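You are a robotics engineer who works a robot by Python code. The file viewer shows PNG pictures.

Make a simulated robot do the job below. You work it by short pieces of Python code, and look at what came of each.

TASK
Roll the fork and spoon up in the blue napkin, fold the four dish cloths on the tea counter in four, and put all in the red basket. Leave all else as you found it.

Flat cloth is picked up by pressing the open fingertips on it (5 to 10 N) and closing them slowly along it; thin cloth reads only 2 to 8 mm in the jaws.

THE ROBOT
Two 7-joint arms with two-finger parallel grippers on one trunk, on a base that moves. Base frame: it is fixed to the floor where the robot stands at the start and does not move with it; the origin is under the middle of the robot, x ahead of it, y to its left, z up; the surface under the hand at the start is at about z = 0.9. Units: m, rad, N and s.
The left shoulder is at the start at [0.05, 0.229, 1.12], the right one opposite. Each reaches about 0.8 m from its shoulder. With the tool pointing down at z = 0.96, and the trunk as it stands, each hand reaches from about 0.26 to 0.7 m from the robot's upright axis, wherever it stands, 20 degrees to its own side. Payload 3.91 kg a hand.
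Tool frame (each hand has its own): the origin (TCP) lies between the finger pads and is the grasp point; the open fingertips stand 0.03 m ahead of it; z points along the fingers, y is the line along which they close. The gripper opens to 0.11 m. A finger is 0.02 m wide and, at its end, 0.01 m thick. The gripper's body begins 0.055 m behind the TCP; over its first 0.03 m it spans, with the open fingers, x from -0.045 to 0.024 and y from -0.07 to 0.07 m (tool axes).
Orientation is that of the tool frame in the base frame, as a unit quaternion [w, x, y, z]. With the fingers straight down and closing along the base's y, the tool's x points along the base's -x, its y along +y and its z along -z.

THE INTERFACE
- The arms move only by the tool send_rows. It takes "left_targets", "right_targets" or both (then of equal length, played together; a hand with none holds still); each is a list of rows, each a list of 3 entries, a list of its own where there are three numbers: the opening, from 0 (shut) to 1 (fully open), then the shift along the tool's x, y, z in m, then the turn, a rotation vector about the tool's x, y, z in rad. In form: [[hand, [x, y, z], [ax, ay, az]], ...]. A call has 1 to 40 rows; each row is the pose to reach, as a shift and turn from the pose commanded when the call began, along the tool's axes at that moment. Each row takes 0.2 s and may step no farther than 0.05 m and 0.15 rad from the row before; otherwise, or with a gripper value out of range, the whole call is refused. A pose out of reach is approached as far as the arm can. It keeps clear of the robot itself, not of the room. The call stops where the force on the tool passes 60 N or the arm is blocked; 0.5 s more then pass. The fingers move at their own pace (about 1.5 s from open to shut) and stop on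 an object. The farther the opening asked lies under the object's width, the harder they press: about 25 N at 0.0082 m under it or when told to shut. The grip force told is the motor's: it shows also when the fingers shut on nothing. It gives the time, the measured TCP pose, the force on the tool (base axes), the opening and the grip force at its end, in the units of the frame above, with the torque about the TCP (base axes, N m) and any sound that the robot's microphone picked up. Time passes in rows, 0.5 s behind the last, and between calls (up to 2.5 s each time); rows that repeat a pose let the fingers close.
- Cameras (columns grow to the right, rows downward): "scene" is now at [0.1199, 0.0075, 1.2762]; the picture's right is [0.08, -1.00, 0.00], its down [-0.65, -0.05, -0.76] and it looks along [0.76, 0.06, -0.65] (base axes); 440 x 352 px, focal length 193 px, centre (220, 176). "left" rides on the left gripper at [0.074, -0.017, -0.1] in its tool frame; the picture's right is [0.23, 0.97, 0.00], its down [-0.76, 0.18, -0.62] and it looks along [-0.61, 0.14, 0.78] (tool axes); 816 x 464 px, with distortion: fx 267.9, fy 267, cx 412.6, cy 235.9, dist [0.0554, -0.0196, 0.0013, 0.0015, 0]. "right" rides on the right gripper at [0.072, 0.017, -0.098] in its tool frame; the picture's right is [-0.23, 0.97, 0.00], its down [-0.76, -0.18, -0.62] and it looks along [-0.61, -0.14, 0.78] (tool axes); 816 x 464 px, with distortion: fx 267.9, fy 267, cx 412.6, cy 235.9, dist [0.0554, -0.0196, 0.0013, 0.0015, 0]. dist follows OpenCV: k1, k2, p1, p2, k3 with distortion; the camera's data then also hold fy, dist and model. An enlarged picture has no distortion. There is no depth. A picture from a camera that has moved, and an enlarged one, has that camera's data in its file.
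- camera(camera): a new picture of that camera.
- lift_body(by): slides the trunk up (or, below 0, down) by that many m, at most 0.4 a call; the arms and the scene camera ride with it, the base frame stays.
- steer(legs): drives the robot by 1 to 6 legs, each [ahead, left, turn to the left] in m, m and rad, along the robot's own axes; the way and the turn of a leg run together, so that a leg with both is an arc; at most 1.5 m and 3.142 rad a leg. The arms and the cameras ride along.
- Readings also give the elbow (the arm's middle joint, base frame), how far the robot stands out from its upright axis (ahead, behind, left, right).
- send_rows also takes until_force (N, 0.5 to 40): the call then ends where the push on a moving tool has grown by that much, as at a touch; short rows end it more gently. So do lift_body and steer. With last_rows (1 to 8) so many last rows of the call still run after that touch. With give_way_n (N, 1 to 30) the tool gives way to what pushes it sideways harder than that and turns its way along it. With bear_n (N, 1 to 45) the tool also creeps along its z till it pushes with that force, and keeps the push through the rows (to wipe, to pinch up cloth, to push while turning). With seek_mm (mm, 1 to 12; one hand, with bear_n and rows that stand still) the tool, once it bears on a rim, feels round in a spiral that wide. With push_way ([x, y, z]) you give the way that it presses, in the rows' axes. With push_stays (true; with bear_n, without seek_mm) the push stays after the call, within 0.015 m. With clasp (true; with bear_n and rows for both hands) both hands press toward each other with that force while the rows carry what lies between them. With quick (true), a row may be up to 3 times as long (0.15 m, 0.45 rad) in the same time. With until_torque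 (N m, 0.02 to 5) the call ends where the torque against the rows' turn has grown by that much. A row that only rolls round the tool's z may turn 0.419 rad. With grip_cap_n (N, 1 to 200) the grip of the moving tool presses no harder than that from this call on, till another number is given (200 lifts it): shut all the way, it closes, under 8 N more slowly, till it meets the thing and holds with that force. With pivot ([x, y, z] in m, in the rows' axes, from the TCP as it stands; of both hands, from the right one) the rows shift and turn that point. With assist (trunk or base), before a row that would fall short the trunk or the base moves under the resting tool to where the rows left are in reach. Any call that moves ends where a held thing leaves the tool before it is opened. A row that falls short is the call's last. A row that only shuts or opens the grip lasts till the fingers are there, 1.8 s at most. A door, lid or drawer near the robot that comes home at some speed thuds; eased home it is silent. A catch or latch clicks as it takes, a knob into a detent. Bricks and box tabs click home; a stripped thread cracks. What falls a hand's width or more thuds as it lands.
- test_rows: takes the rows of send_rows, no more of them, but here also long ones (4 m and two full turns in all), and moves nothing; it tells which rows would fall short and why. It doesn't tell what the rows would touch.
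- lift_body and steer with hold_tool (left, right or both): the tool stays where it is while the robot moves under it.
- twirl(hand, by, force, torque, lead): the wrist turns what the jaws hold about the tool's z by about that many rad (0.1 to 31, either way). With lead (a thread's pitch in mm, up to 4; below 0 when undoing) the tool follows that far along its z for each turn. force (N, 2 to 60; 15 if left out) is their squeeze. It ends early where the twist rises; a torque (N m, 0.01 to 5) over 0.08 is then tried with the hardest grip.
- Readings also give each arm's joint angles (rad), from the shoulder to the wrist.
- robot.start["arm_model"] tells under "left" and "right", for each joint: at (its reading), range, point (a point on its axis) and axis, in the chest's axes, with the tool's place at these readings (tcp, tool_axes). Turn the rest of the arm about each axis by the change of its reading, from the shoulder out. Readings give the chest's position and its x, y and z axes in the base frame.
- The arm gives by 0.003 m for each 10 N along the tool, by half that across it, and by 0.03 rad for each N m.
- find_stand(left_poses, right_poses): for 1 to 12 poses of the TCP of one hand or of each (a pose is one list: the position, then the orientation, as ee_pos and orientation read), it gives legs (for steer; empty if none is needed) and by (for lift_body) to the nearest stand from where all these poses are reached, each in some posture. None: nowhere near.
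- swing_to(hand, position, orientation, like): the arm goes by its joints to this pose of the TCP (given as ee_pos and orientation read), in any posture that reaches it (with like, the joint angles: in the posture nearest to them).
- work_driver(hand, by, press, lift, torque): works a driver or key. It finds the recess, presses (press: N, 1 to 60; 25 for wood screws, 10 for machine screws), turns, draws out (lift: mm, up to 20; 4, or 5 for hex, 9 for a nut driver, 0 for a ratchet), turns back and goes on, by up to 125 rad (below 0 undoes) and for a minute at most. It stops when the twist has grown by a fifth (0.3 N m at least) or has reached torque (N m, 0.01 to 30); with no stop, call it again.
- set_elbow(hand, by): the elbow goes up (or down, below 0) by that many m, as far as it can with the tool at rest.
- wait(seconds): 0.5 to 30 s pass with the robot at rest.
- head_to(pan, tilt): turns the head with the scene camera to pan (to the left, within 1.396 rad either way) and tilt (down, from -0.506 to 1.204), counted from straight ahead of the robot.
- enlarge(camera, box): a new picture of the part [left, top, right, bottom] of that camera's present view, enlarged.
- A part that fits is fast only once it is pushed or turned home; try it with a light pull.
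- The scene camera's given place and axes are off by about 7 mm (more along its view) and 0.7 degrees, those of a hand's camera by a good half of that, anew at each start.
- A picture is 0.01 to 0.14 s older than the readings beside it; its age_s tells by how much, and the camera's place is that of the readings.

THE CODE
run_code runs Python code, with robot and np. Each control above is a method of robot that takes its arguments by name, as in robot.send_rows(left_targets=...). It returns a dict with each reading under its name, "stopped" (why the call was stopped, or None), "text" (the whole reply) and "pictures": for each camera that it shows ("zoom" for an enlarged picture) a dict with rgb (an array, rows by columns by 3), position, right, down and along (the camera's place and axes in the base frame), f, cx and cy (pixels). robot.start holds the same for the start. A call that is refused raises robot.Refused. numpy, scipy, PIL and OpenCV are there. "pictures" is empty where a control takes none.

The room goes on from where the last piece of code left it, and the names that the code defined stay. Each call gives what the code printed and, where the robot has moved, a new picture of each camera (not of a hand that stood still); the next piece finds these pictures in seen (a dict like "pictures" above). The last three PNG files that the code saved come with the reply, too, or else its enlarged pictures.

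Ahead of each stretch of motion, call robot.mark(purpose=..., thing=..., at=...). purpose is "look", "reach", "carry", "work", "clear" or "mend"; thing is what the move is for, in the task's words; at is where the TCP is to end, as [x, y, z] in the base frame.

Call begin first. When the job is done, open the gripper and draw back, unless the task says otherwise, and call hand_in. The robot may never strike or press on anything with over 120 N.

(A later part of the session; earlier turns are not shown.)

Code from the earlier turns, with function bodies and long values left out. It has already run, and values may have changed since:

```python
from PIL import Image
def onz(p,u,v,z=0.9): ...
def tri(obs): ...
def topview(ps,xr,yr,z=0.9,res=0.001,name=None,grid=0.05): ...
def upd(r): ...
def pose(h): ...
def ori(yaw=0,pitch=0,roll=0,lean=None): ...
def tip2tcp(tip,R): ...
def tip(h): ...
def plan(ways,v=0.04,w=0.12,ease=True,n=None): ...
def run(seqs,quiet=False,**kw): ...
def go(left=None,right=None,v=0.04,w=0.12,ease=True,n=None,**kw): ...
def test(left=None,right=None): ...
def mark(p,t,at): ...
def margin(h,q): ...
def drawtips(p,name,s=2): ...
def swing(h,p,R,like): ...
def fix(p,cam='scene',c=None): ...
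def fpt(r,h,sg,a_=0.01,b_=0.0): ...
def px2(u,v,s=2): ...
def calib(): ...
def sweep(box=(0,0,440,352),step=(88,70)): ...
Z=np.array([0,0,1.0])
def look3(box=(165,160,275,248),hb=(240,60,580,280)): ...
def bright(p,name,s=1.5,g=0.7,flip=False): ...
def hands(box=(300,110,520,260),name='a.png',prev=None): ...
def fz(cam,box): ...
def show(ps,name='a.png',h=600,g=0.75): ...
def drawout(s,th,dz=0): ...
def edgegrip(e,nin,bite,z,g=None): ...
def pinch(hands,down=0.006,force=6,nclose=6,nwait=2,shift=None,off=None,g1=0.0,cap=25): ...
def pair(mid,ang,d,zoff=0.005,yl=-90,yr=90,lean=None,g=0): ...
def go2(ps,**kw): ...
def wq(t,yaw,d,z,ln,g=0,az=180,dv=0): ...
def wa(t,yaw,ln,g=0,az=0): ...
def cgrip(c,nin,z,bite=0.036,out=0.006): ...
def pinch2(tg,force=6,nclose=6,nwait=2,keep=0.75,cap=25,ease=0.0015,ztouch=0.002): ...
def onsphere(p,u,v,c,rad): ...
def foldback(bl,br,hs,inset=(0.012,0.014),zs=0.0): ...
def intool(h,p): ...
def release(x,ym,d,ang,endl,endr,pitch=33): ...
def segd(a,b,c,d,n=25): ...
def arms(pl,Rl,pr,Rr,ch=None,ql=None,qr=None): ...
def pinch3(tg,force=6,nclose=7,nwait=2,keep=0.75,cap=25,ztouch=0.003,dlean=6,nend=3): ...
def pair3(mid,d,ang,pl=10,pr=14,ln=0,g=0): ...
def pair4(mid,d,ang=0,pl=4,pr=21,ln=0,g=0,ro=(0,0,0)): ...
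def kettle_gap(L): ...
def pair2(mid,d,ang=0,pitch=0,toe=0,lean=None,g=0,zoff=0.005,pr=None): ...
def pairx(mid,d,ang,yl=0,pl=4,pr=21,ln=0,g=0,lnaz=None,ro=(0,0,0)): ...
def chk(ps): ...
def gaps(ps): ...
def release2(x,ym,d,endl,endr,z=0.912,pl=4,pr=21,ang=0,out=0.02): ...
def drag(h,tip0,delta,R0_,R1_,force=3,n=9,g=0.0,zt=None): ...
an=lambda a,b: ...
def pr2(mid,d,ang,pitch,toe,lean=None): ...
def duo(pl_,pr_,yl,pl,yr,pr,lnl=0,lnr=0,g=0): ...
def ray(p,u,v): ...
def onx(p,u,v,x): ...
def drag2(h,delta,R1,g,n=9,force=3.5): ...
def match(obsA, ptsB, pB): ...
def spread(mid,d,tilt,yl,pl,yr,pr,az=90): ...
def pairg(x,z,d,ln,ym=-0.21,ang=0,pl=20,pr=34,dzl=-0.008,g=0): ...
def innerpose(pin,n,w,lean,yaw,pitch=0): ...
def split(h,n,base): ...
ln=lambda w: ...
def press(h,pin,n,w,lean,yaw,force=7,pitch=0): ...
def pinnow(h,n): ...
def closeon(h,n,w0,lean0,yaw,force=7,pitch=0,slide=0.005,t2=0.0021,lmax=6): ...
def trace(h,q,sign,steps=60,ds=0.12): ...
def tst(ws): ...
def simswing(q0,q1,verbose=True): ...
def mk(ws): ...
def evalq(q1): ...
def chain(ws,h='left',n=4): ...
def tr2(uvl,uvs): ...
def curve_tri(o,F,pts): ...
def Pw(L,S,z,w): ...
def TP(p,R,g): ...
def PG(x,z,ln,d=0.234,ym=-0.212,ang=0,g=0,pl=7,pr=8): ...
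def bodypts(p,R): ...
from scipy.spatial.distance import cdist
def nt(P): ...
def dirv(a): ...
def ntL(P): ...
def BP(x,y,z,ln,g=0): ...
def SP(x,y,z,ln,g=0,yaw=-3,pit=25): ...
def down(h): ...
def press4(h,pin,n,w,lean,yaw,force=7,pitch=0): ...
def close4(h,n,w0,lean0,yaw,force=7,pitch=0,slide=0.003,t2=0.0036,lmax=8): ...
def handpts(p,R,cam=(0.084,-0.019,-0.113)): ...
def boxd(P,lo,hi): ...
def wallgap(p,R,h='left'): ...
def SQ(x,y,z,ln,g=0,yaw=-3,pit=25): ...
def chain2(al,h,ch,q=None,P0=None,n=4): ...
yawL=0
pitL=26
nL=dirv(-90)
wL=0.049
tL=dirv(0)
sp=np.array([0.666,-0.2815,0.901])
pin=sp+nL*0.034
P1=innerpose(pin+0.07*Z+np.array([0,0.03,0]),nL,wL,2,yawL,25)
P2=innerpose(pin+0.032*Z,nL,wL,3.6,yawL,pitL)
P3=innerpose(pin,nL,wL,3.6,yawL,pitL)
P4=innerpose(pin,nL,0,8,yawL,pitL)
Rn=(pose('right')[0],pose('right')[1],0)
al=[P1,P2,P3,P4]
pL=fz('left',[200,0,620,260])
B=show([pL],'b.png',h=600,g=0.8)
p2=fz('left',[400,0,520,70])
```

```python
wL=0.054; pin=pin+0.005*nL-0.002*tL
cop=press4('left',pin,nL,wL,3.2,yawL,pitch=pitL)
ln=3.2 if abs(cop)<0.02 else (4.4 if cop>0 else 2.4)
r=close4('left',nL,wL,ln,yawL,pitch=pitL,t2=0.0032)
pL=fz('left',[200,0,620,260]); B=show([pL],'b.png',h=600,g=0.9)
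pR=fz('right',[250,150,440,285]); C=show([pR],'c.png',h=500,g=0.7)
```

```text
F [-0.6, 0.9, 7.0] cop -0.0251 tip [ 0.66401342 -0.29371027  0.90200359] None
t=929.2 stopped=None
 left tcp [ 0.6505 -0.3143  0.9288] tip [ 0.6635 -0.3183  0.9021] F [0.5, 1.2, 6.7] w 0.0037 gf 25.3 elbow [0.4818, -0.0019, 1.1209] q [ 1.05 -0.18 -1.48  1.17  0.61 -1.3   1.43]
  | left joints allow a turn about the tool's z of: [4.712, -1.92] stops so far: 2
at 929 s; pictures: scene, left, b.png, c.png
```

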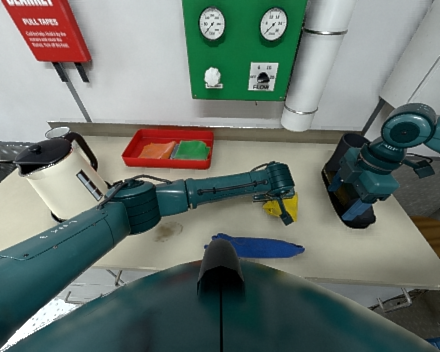

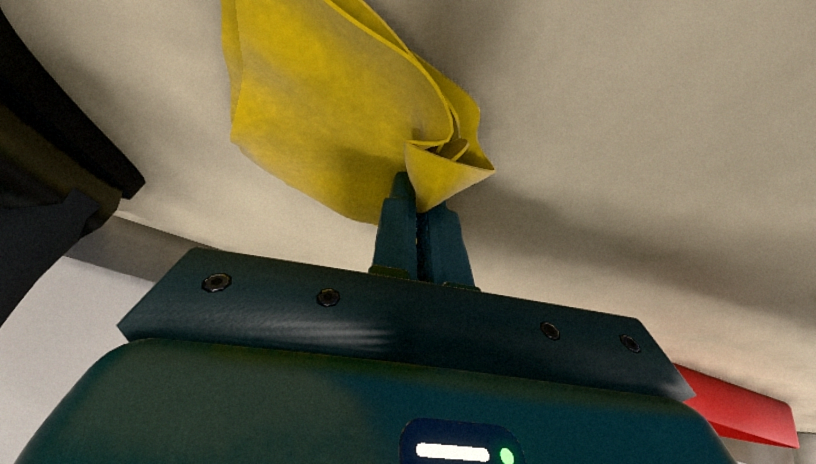

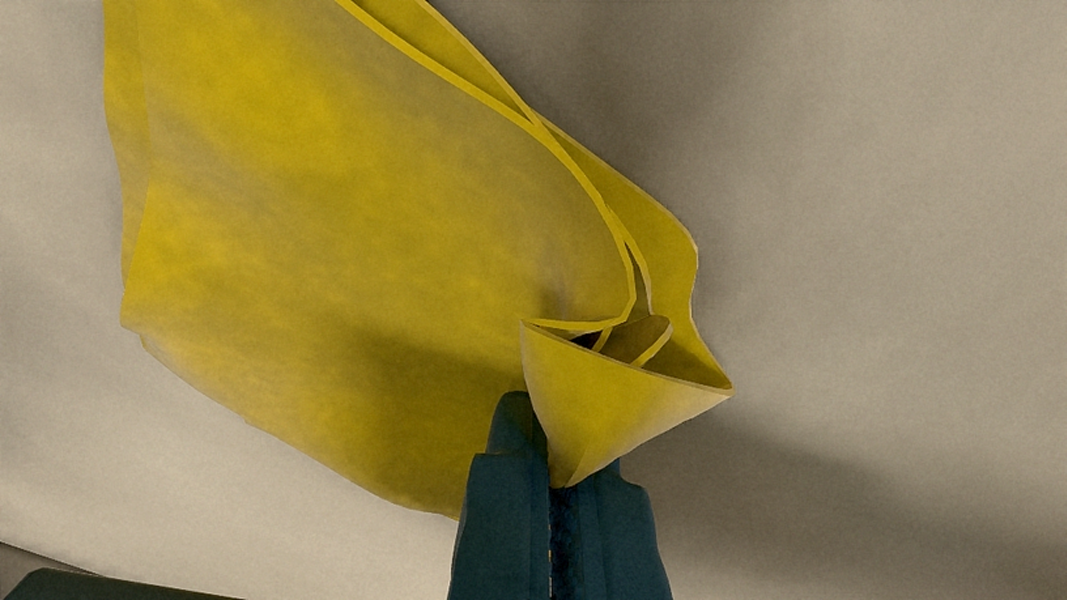

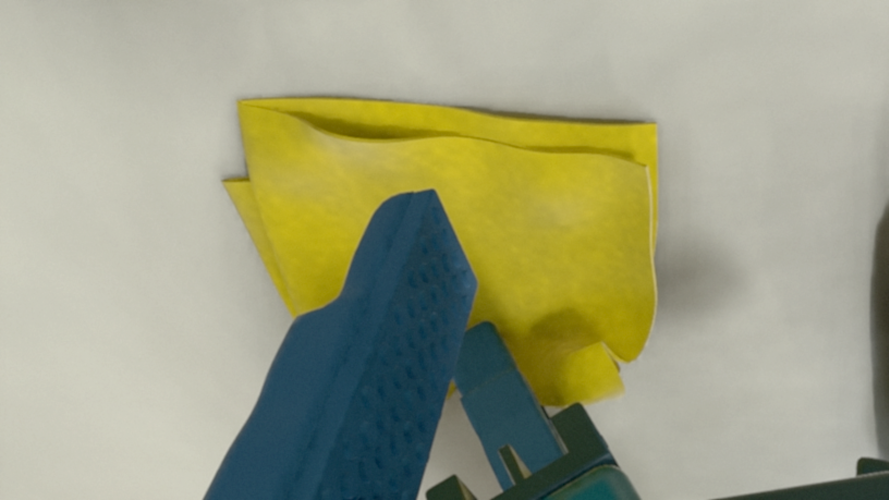

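```python
al=[SQ(0.665,-0.312,0.955,-7,yaw=0,pit=26),SQ(0.68,-0.26,1.02,-3,yaw=0,pit=25),SQ(0.745,-0.08,1.06,3,yaw=-1,pit=25),SQ(0.825,0.075,1.065,12,yaw=-2,pit=25),SQ(0.903,0.175,1.04,20,pit=27)]
chain2(al,'left',None); wg=[wallgap(*p[:2]) for p in al]; print(wg,[round(cdist(handpts(*p[:2]),handpts(*Rn[:2],(0.082,0.019,-0.111))).min(),3) for p in al])
t=test(left=al)
if 'every row' in t['text'] and min(wg)>0.03:
    mark('carry','yellow dish cloth',SQ(0.9,0.07,0.93,22)[0])
    r=go(left=al,v=[0.02,0.028,0.036,0.034,0.022],w=0.1)
    pL=fz('left',[200,0,650,280]); B=show([pL],'b.png',h=600,g=0.7)
    p1=fz('scene',[100,95,220,185]); A=show([p1],'a.png',h=700,g=0.7)
```

```text
[ 1.13 -0.16 -1.43  1.26  0.67 -1.43  1.43] 0.0 [0.494 0.003 1.144] 0.25
[ 1.24 -0.04 -1.35  1.4   0.79 -1.6   1.35] 0.0 [0.513 0.038 1.176] 0.22
[ 1.32  0.38 -1.26  1.56  0.92 -1.61  1.04] 0.0 [0.506 0.168 1.202] 0.149
[ 1.38  0.54 -1.27  1.28  0.93 -1.48  0.61] 0.0 [0.491 0.214 1.223] 0.142
[ 1.4   0.42 -1.32  0.72  0.88 -1.2   0.23] 0.0 [0.507 0.18  1.227] 0.122
[np.float64(0.233), np.float64(0.18), np.float64(0.102), np.float64(0.08), np.float64(0.125)] [np.float64(0.052), np.float64(0.09), np.float64(0.265), np.float64(0.417), np.float64(0.505)]
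every row is in reach
t=934.3 stopped=None
 left tcp [0.8895 0.1662 1.0641] tip [0.9036 0.1747 1.039 ] F [0.0, -0.2, 0.0] w 0.0037 gf 25.2 elbow [0.5071, 0.1779, 1.2228] q [ 1.39  0.41 -1.28  0.72  0.85 -1.21  0.23]
  | left joints allow a turn about the tool's z of: [3.316, -2.967] stops so far: 2
at 935 s; pictures: scene, left, b.png, a.png
```

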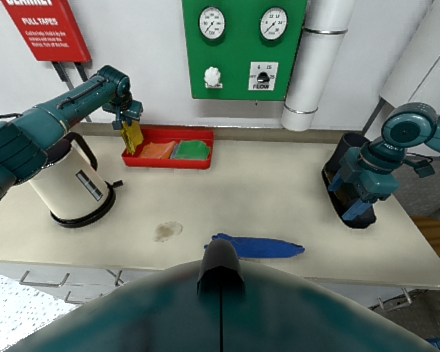

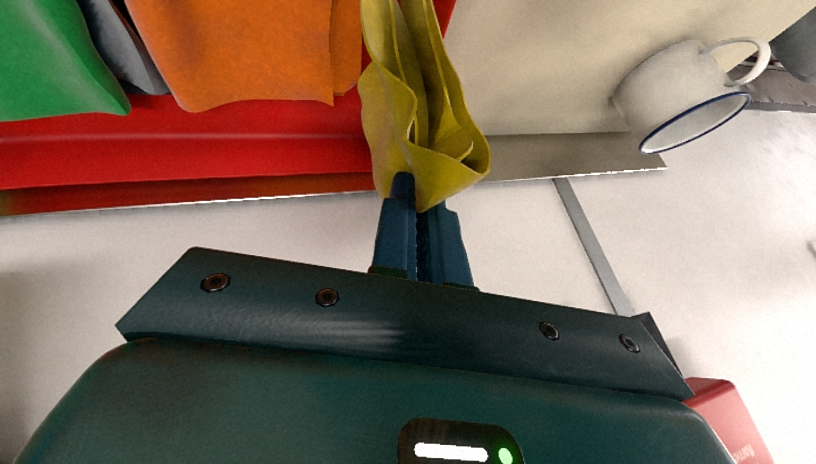

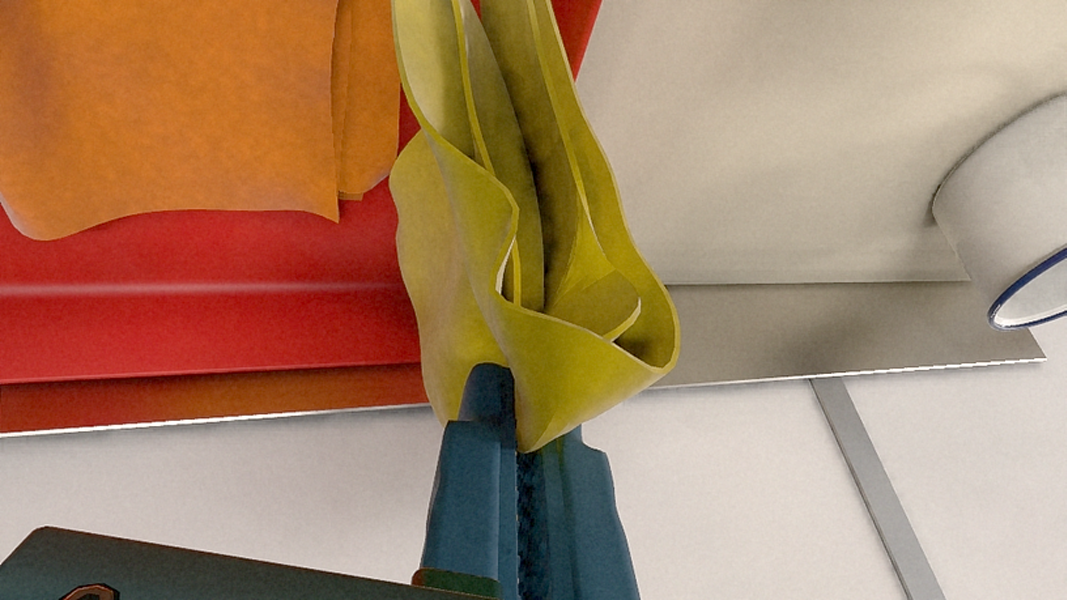

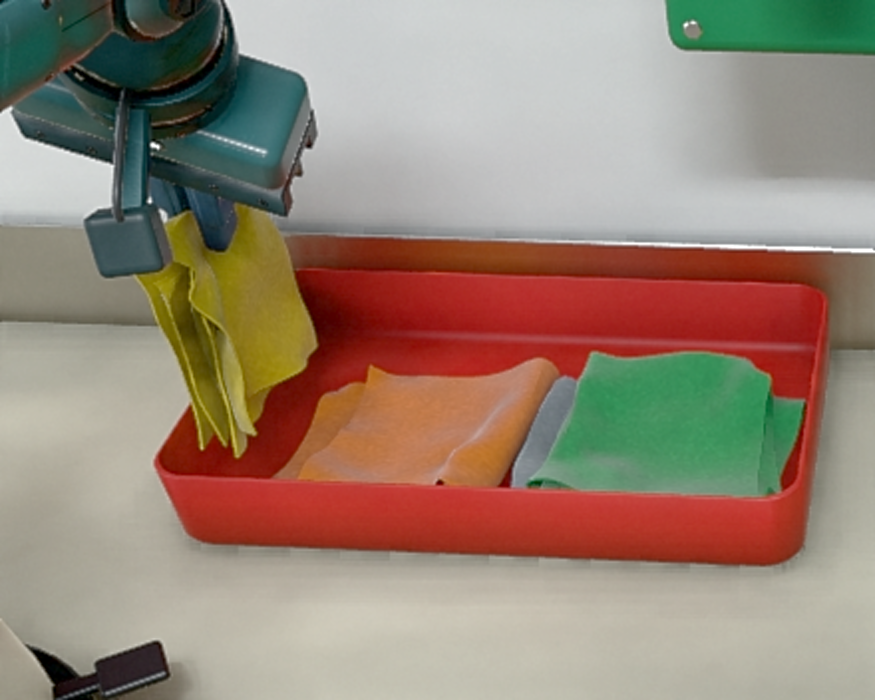

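```python
al=[SQ(0.907,0.20,1.060,22,pit=27),SQ(0.909,0.234,1.054,23,pit=27),SQ(0.909,0.228,1.022,24,pit=27),SQ(0.907,0.178,1.002,24,pit=27),SQ(0.905,0.128,0.978,25,pit=27)]
chain2(al,'left',None); t=test(left=al)
print([np.round(p[0]+p[1].apply([0.084,-0.019,-0.113]),3) for p in al])
if 'every row' in t['text']:
    r=go(left=al,v=0.018,w=0.08)
    pL=fz('left',[200,0,650,280]); B=show([pL],'b.png',h=600,g=0.7)
    p1=fz('scene',[100,95,220,185]); A=show([p1],'a.png',h=700,g=0.7)
```

```text
[ 1.43  0.42 -1.28  0.68  0.86 -1.21  0.16] 0.0 [0.507 0.182 1.234] 0.125
[ 1.42  0.44 -1.27  0.6   0.87 -1.16  0.08] 0.0 [0.506 0.186 1.233] 0.114
[ 1.38  0.41 -1.29  0.58  0.84 -1.1   0.12] 0.0 [0.506 0.179 1.219] 0.099
[ 1.34  0.36 -1.32  0.64  0.79 -1.13  0.24] 0.0 [0.51  0.162 1.208] 0.111
[ 1.31  0.26 -1.36  0.62  0.74 -1.14  0.35] 0.0 [0.515 0.132 1.196] 0.132
every row is in reach
[array([0.765, 0.156, 1.136]), array([0.767, 0.189, 1.129]), array([0.767, 0.182, 1.096]), array([0.765, 0.132, 1.076]), array([0.763, 0.08 , 1.051])]
t=937.6 stopped=None
 left tcp [0.8909 0.1175 1.0017] tip [0.9051 0.1281 0.9775] F [0.1, -0.2, 0.2] w 0.0037 gf 25.3 elbow [0.5151, 0.133, 1.1959] q [ 1.31  0.26 -1.35  0.62  0.73 -1.14  0.34]
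  | left joints allow a turn about the tool's z of: [3.316, -2.793] stops so far: 2
at 938 s; pictures: scene, left, b.png, a.png
```

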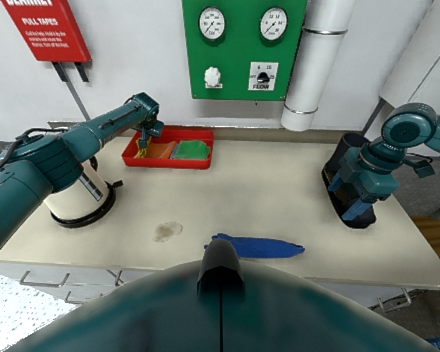

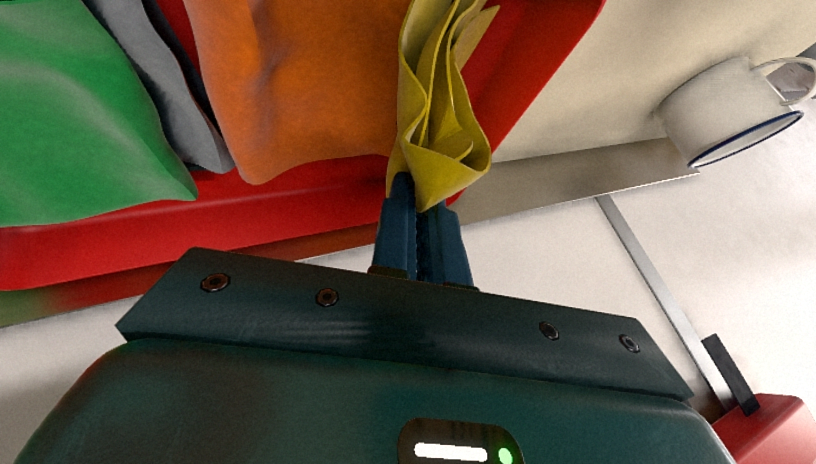

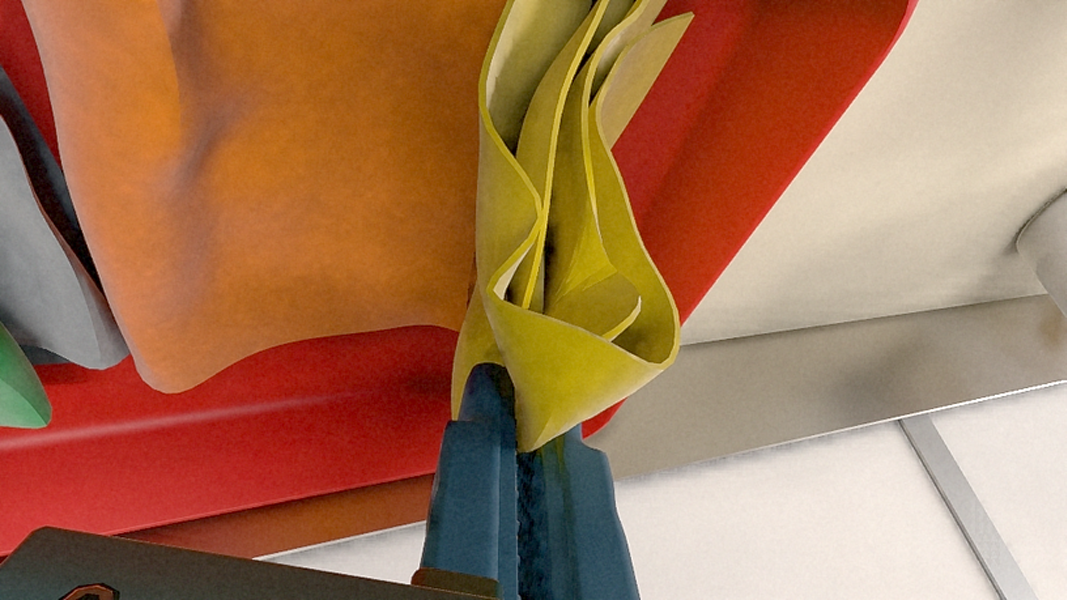

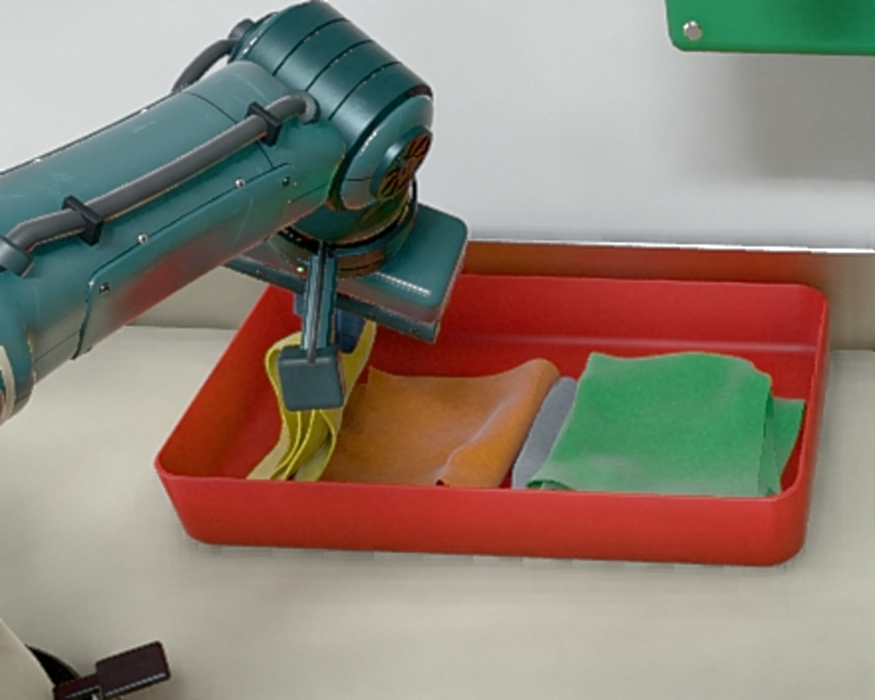

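```python
al=[SQ(0.904,0.104,0.956,26,pit=28),SQ(0.903,0.083,0.932,27,pit=28),SQ(0.902,0.074,0.923,27,pit=28)]
b=SQ(0.902,0.074,0.924,27,0.14,pit=28); c_=SQ(0.901,0.052,0.930,26,0.16,pit=28); e_=SQ(0.894,0.038,0.958,19,0.2,pit=27); f_=SQ(0.838,0.055,1.02,4,0.3,pit=17)
t=test(left=al+[b,c_,e_,f_]); chain2(al+[b,c_,e_,f_],'left',None)
if 'every row' in t['text']:
    r=go(left=al,v=0.013,w=0.08,quiet=True); print(r['stopped'],r['left_ft_force'])
    mark('clear','yellow dish cloth',f_[0])
    seq=plan({'left':[c_,e_,f_]},v=[0.008,0.016,0.028],w=0.12)
    seq['left']=[b,b]+[(p,R,max(g,0.14)) for p,R,g in seq['left'][1:]]
    r=run(seq)
    pL=fz('left',[230,20,700,260]); B=show([pL],'b.png',h=700,g=0.7)
    p1=fz('scene',[110,110,220,180]); A=show([p1],'a.png',h=700,g=0.7)
```

```text
every row is in reach
[ 1.28  0.2  -1.38  0.58  0.69 -1.1   0.41] 0.0 [0.515 0.114 1.185] 0.143
[ 1.25  0.1  -1.4   0.45  0.66 -1.05  0.42] 0.0 [0.515 0.083 1.177] 0.165
[ 1.25  0.05 -1.4   0.39  0.66 -1.03  0.42] 0.0 [0.514 0.069 1.174] 0.175
[ 1.25  0.06 -1.4   0.39  0.66 -1.03  0.43] 0.0 [0.515 0.07  1.174] 0.174
[ 1.26  0.03 -1.4   0.4   0.66 -1.05  0.44] 0.0 [0.515 0.06  1.177] 0.187
[ 1.28  0.14 -1.33  0.62  0.74 -1.16  0.47] 0.0 [0.517 0.096 1.186] 0.168
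[ 1.31  0.4  -1.16  0.99  1.01 -1.45  0.46] 0.0 [0.504 0.175 1.203] 0.133
None [0.1, 0.0, 0.5]
t=942.4 stopped=None
 left tcp [0.8284 0.0541 1.0486] tip [0.8374 0.0556 1.02  ] F [-0.1, -0.4, 0.4] w 0.0340 gf 0.1 elbow [0.5029, 0.179, 1.2051] q [ 1.32  0.41 -1.19  1.    1.03 -1.44  0.46]
  | left joints allow a turn about the tool's z of: [3.491, -3.316] stops so far: 2
at 942 s; pictures: scene, left, b.png, a.png
```

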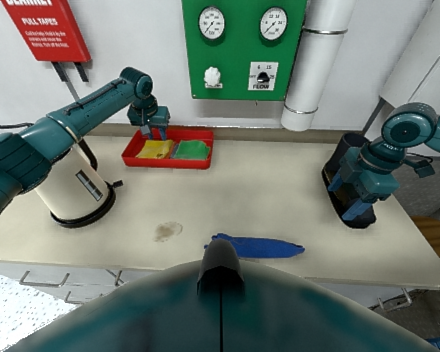

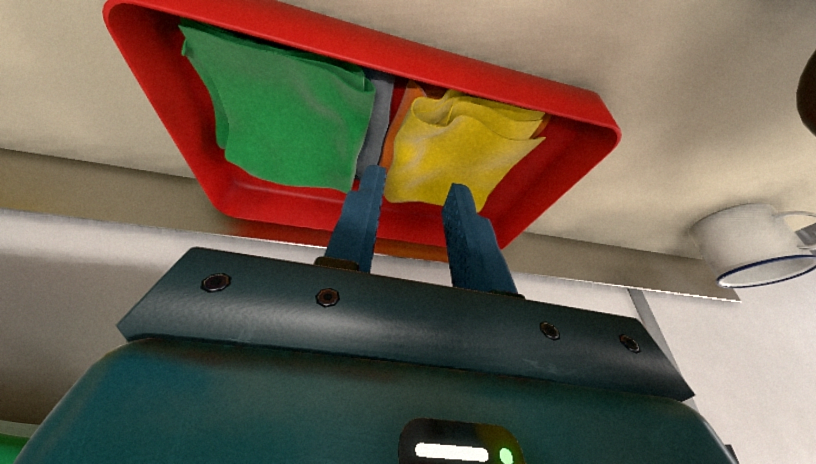

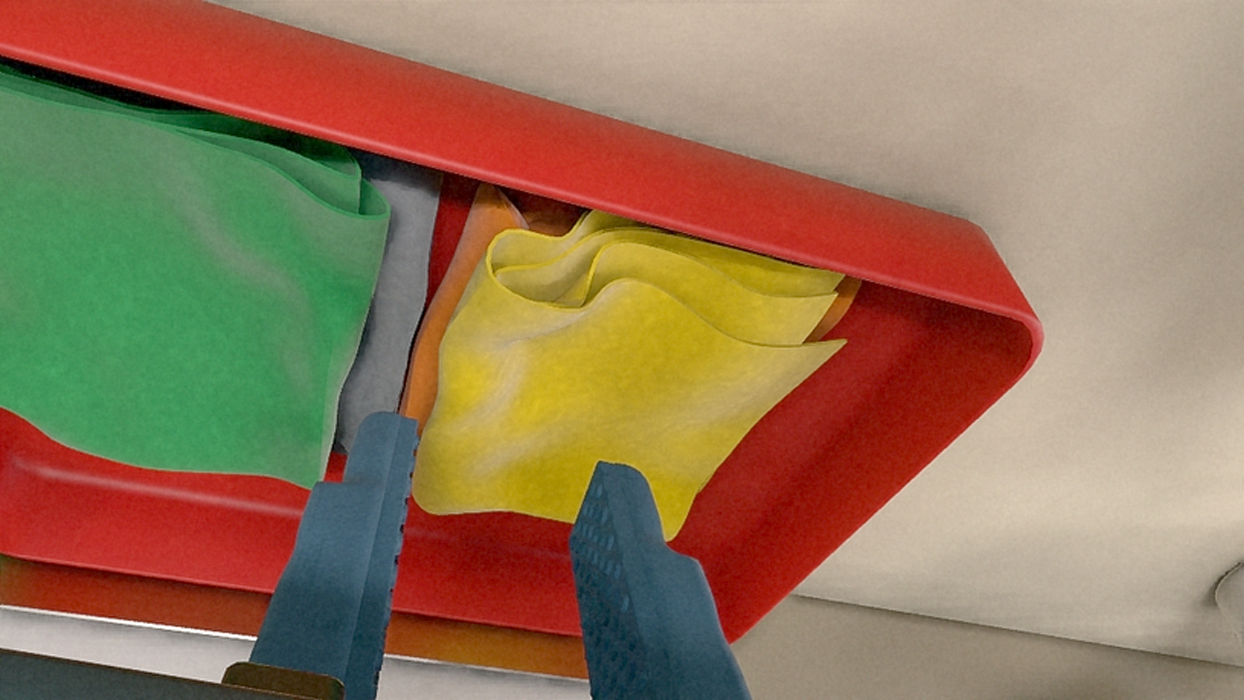

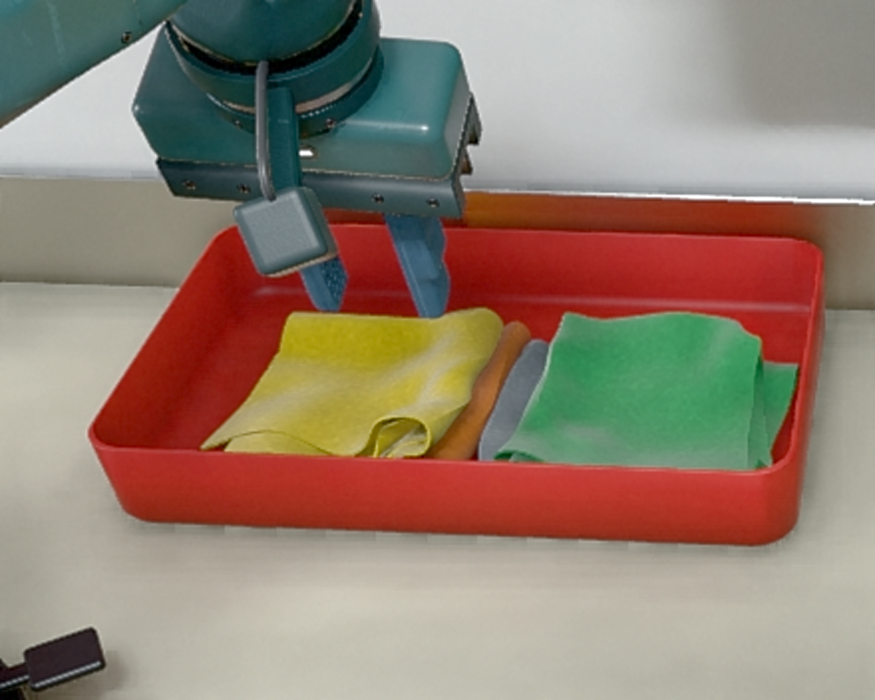

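```python
for nm,o in (('loop top',[B(545,305),A(400,418)]),('loop side',[B(489,255),A(431,440)]),('top corner',[B(846,341),A(201,448)]),('spine far',[B(425,510),A(495,312)]),('far corner',[B(672,540),A(291,314)]),('green spine near',[B(388,215),A(498,457)]),('green spine far',[B(320,487),A(566,314)])):
    X,e=tri(o); print(nm,np.round(X,4),np.round(e,4))
for nm,uv,z in (('2nd',(837,294),0.908),('3rd',(845,275),0.905)): print(nm,np.round(onz(*B(*uv),z),3))
p2=fz('scene',[195,222,315,272]); C=show([p2],'c.png',h=900,g=0.6)
```

```text
loop top [0.8513 0.0712 0.9368] [0.0012 0.0012]
loop side [0.8414 0.0545 0.9319] [0.0002 0.0002]
top corner [0.8684 0.1833 0.9042] [0.002 0.002]
spine far [0.9681 0.0477 0.9154] [0.001 0.001]
far corner [1.0268 0.1869 0.8695] [0.0001 0.0001]
green spine near [0.8425 0.0254 0.9195] [0.0011 0.0011]
green spine far [0.9491 0.0052 0.9269] [0.0001 0.0001]
2nd [0.851 0.17  0.908]
3rd [0.846 0.171 0.905]
at 942 s; pictures: c.png
```

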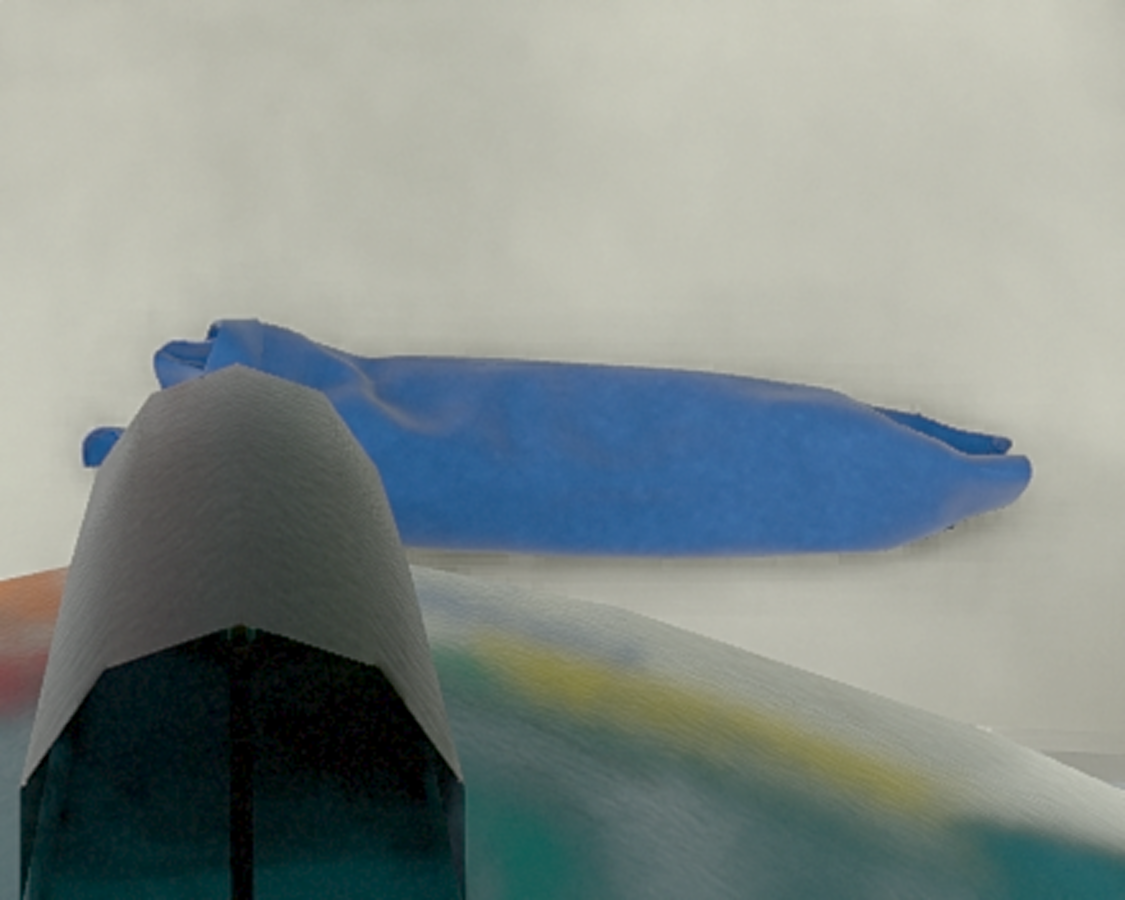

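```python
al=[SQ(0.862,0.074,0.965,5,0.04,pit=19),SQ(0.868,0.070,0.935,4,0.04,pit=20),SQ(0.869,0.064,0.917,3,0.04,pit=20)]
t=test(left=al)
if 'every row' in t['text']:
    mark('work','yellow dish cloth',al[2][0])
    r=go(left=al,v=[0.028,0.014,0.009],w=0.1,quiet=True)
    P=SQ(0.869,0.063,0.910,3,0.04,pit=20)
    r=run({'left':[P]*4},bear_n=6,push_way=down('left'))
    t0=tip('left')
    mark('clear','yellow dish cloth',(0.82,0.05,1.05))
    r=go(left=[SQ(t0[0]-0.006,t0[1],0.955,3,0.04,pit=19),SQ(0.83,0.05,1.02,3,0.3,yaw=-8,pit=15)],v=[0.016,0.03])
    pL=fz('left',[230,20,700,260]); B=show([pL],'b.png',h=700,g=0.7)
    p1=fz('scene',[110,110,220,180]); A=show([p1],'a.png',h=700,g=0.7)
```

```text
every row is in reach
t=945.5 stopped=None
 left tcp [0.8593 0.0611 0.9376] tip [0.8696 0.062  0.9094] F [0.2, -0.2, 2.9] w 0.0039 gf 0.0 elbow [0.5069, 0.127, 1.1661] q [ 1.2   0.24 -1.18  0.59  0.98 -1.11  0.3 ]
  | left joints allow a turn about the tool's z of: [3.316, -2.793] stops so far: 2
t=947.4 stopped=None
 left tcp [0.8216 0.0503 1.0482] tip [0.8296 0.0509 1.0193] F [0.1, -0.3, 0.1] w 0.0325 gf 0.0 elbow [0.5019, 0.1771, 1.1978] q [ 1.3   0.41 -1.12  1.01  1.03 -1.48  0.36]
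  | left joints allow a turn about the tool's z of: [3.316, -3.316] stops so far: 2
at 947 s; pictures: scene, left, b.png, a.png
```

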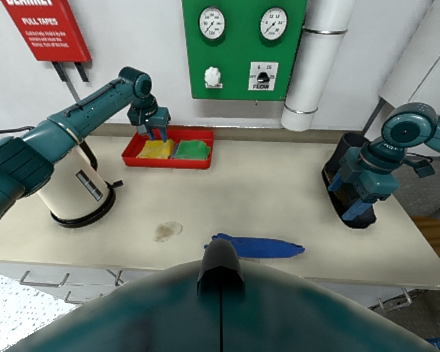

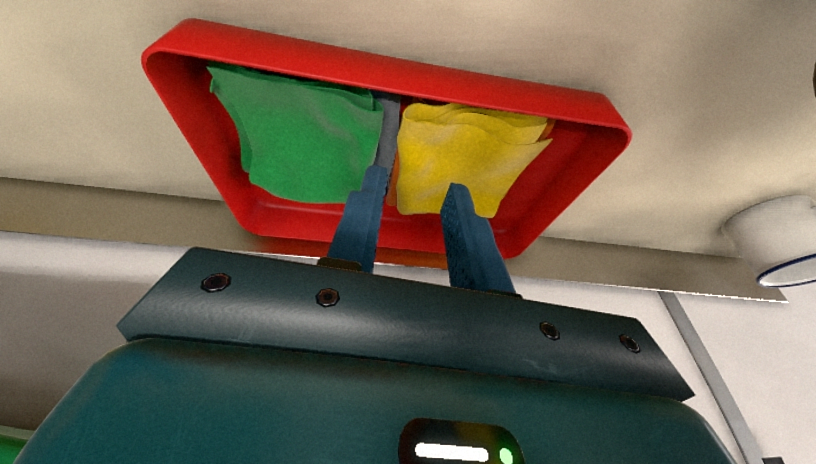

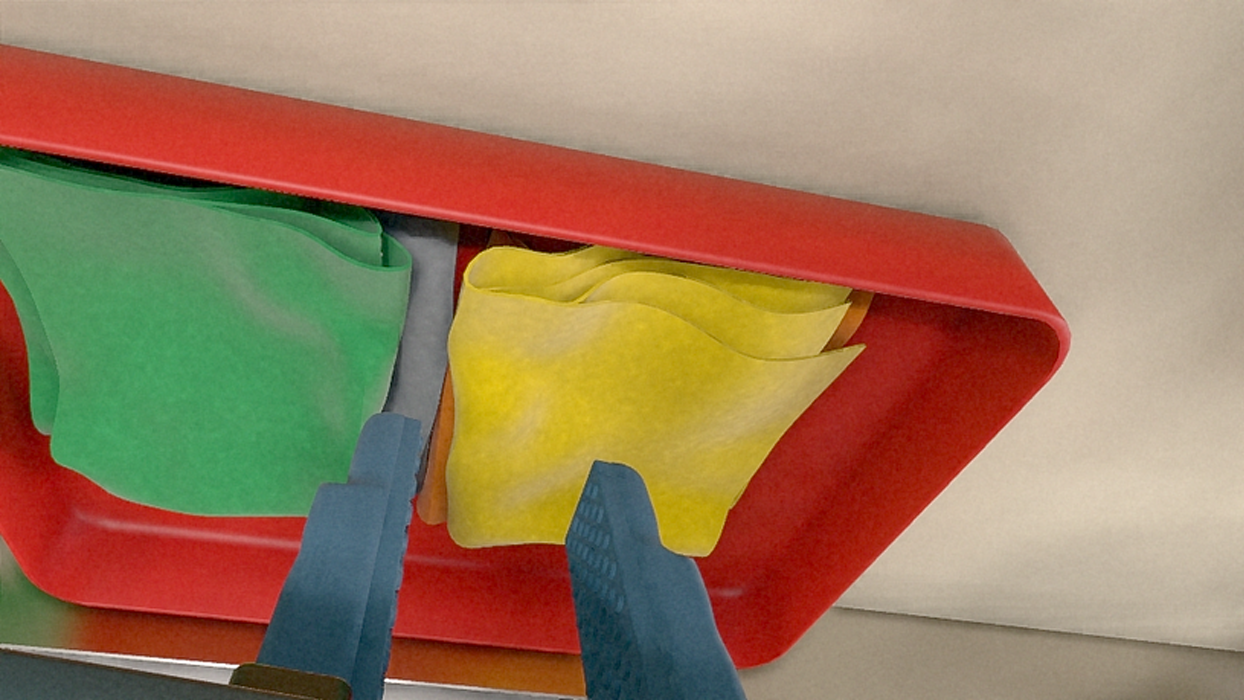

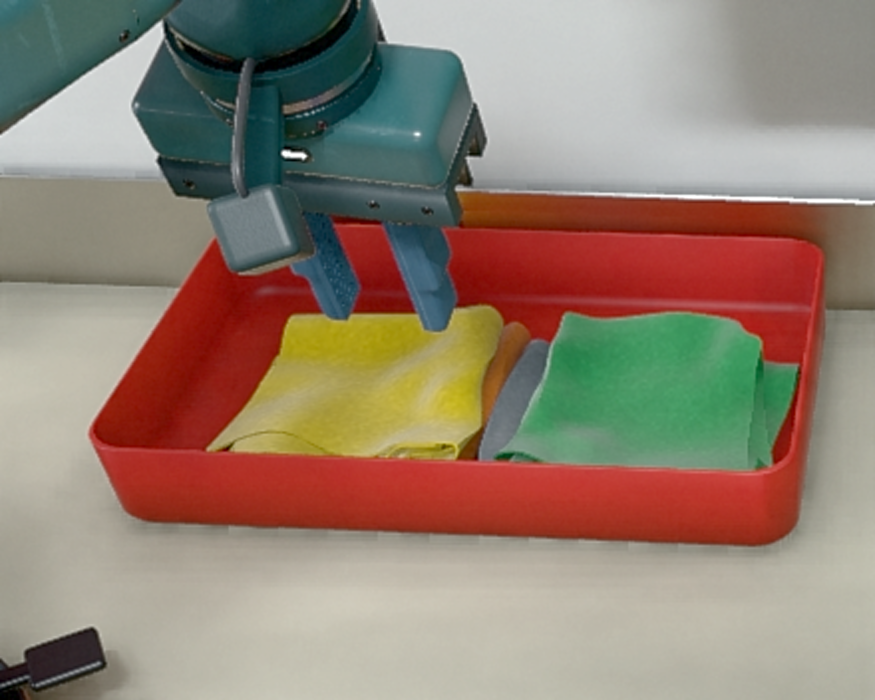

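```python
ps_=sweep((195,215,315,275),(60,60))
tv=topview(ps_[1:],(0.42,0.60),(-0.42,-0.08),z=0.903,res=0.0003,grid=0.02)
Image.fromarray((255*(tv/255.0)**0.6).astype(np.uint8)).save('c.png')
def RP(x,ym,z,d,ang,ln,pl=0,pr=0,g=0,lnr=None):
    v=dirv(90+ang); m=np.array([x,ym,z]); Rl=ori(-90+ang,pl,lean=(ang,ln)); Rr=ori(90+ang,pr,lean=(ang,ln if lnr is None else lnr))
    return (tip2tcp(m+v*d/2,Rl),Rl,g),(tip2tcp(m-v*d/2+0.005*Z,Rr),Rr,g)
ws=[RP(0.492,-0.254,0.901,0.228,-2.5,0),RP(0.52,-0.24,0.96,0.228,-2.5,5),RP(0.62,-0.16,1.0,0.228,-3,15,0,5),RP(0.74,-0.05,1.01,0.228,-3,28,0,10),RP(0.85,0.015,0.995,0.228,-3.3,35,0,14,lnr=38),RP(0.895,0.03,0.935,0.228,-3.3,33,0,16,lnr=41)]
print(gaps(ws)); print([(wallgap(*a[:2]),wallgap(*b[:2],'right')) for a,b in ws])
chain2([w[0] for w in ws],'left',None); chain2([w[1] for w in ws],'right',None);
```

```text
[(np.float64(0.228), np.float64(0.141), np.float64(0.0)), (np.float64(0.228), np.float64(0.136), np.float64(0.0)), (np.float64(0.242), np.float64(0.149), np.float64(0.0)), (np.float64(0.257), np.float64(0.126), np.float64(0.0)), (np.float64(0.268), np.float64(0.073), np.float64(0.0)), (np.float64(0.274), np.float64(0.054), np.float64(0.0))]
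[(np.float64(0.304), np.float64(0.333)), (np.float64(0.275), np.float64(0.296)), (np.float64(0.195), np.float64(0.214)), (np.float64(0.149), np.float64(0.109)), (np.float64(0.151), np.float64(0.05)), (np.float64(0.168), np.float64(0.057))]
[ 1.03  0.35 -1.52  1.93  1.05 -1.61 -0.06] 0.0 [0.476 0.16  1.118] 0.143
[ 1.14  0.4  -1.45  2.02  1.1  -1.69 -0.06] 0.0 [0.487 0.173 1.15 ] 0.136
[ 1.24  0.63 -1.37  1.96  1.08 -1.58 -0.35] 0.0 [0.468 0.239 1.188] 0.146
[ 1.24  0.82 -1.34  1.72  0.98 -1.27 -0.7 ] 0.0 [0.434 0.285 1.202] 0.124
[ 1.24  0.7  -1.31  1.21  1.03 -0.98 -1.05] 0.0 [0.456 0.257 1.194] 0.071
[ 1.22  0.46 -1.28  0.68  1.17 -0.84 -1.37] 0.0 [0.489 0.192 1.175] 0.053
[ 1.33  1.01 -1.86  2.23  1.16 -1.27 -0.22] 0.0 [ 0.395 -0.638  1.221] 0.591
[ 1.45  0.98 -1.77  2.28  1.24 -1.37 -0.19] 0.0 [ 0.405 -0.634  1.244] 0.576
[ 1.51  0.71 -1.68  2.03  1.22 -1.33 -0.16] 0.0 [ 0.465 -0.575  1.252] 0.501
[ 1.49  0.35 -1.66  1.58  1.04 -1.17 -0.2 ] 0.0 [ 0.516 -0.472  1.243] 0.398
[ 1.42  0.03 -1.66  0.99  0.97 -0.88 -0.4 ] 0.0 [ 0.525 -0.377  1.22 ] 0.347
[ 1.27 -0.26 -1.61  0.34  1.1  -0.59 -0.79] 0.0 [ 0.5   -0.289  1.18 ] 0.345
at 947 s; pictures: c.png
```

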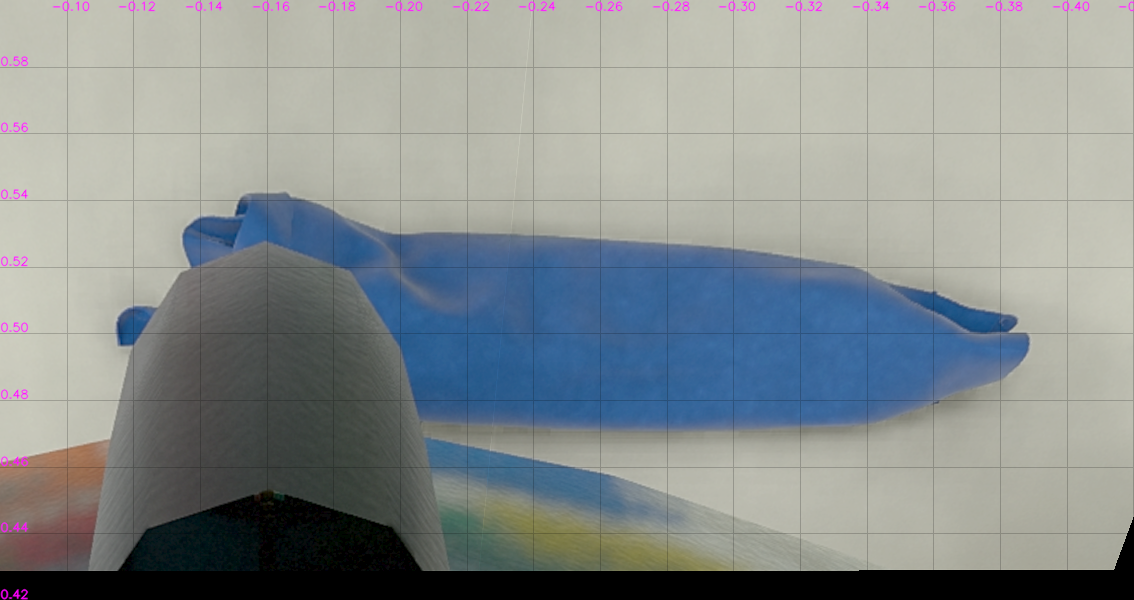

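```python
pre=RP(0.497,-0.254,0.945,0.228,-2.5,0,g=0.69)
Lm=TP((0.64,-0.06,1.01),ori(-55,8,lean=(0,4)),0.55); Rm=TP((0.52,-0.41,0.995),ori(88,3),0.69)
print(gaps([(Lm,Rm),pre]))
mark('reach','fork and spoon rolled in the blue napkin',pre[0][0]-0.044*Z)
r=go(left=[Lm,pre[0]],right=[Rm,pre[1]],v=[0.04,0.03],w=0.13)
pL=fz('left',[270,70,570,280]); pR=fz('right',[260,80,560,290])
B=show([pL],'b.png',h=650,g=0.6); C=show([pR],'c.png',h=650,g=0.55)
```

```text
[(np.float64(0.39), np.float64(0.138), np.float64(0.0)), (np.float64(0.228), np.float64(0.139), np.float64(0.0))]
t=950.5 stopped=None
 left tcp [ 0.5011 -0.1402  0.9756] tip [ 0.5009 -0.1403  0.9456] F [-0.1, -0.2, 0.1] w 0.0748 gf 0.1 elbow [0.4871, 0.159, 1.1391] q [ 1.11  0.35 -1.46  1.98  1.15 -1.69 -0.04]
 right tcp [ 0.4918 -0.3677  0.9796] tip [ 0.4919 -0.3675  0.9496] F [0.3, 0.7, 0.4] w 0.0759 gf 0.1 elbow [0.392, -0.6429, 1.2422] q [ 1.44  1.03 -1.82  2.28  1.28 -1.34 -0.24]
  | left joints allow a turn about the tool's z of: [2.967, -3.142] right joints allow a turn about the tool's z of: [3.316, -2.793] stops so far: 2
at 950 s; pictures: scene, right, left, b.png, c.png
```

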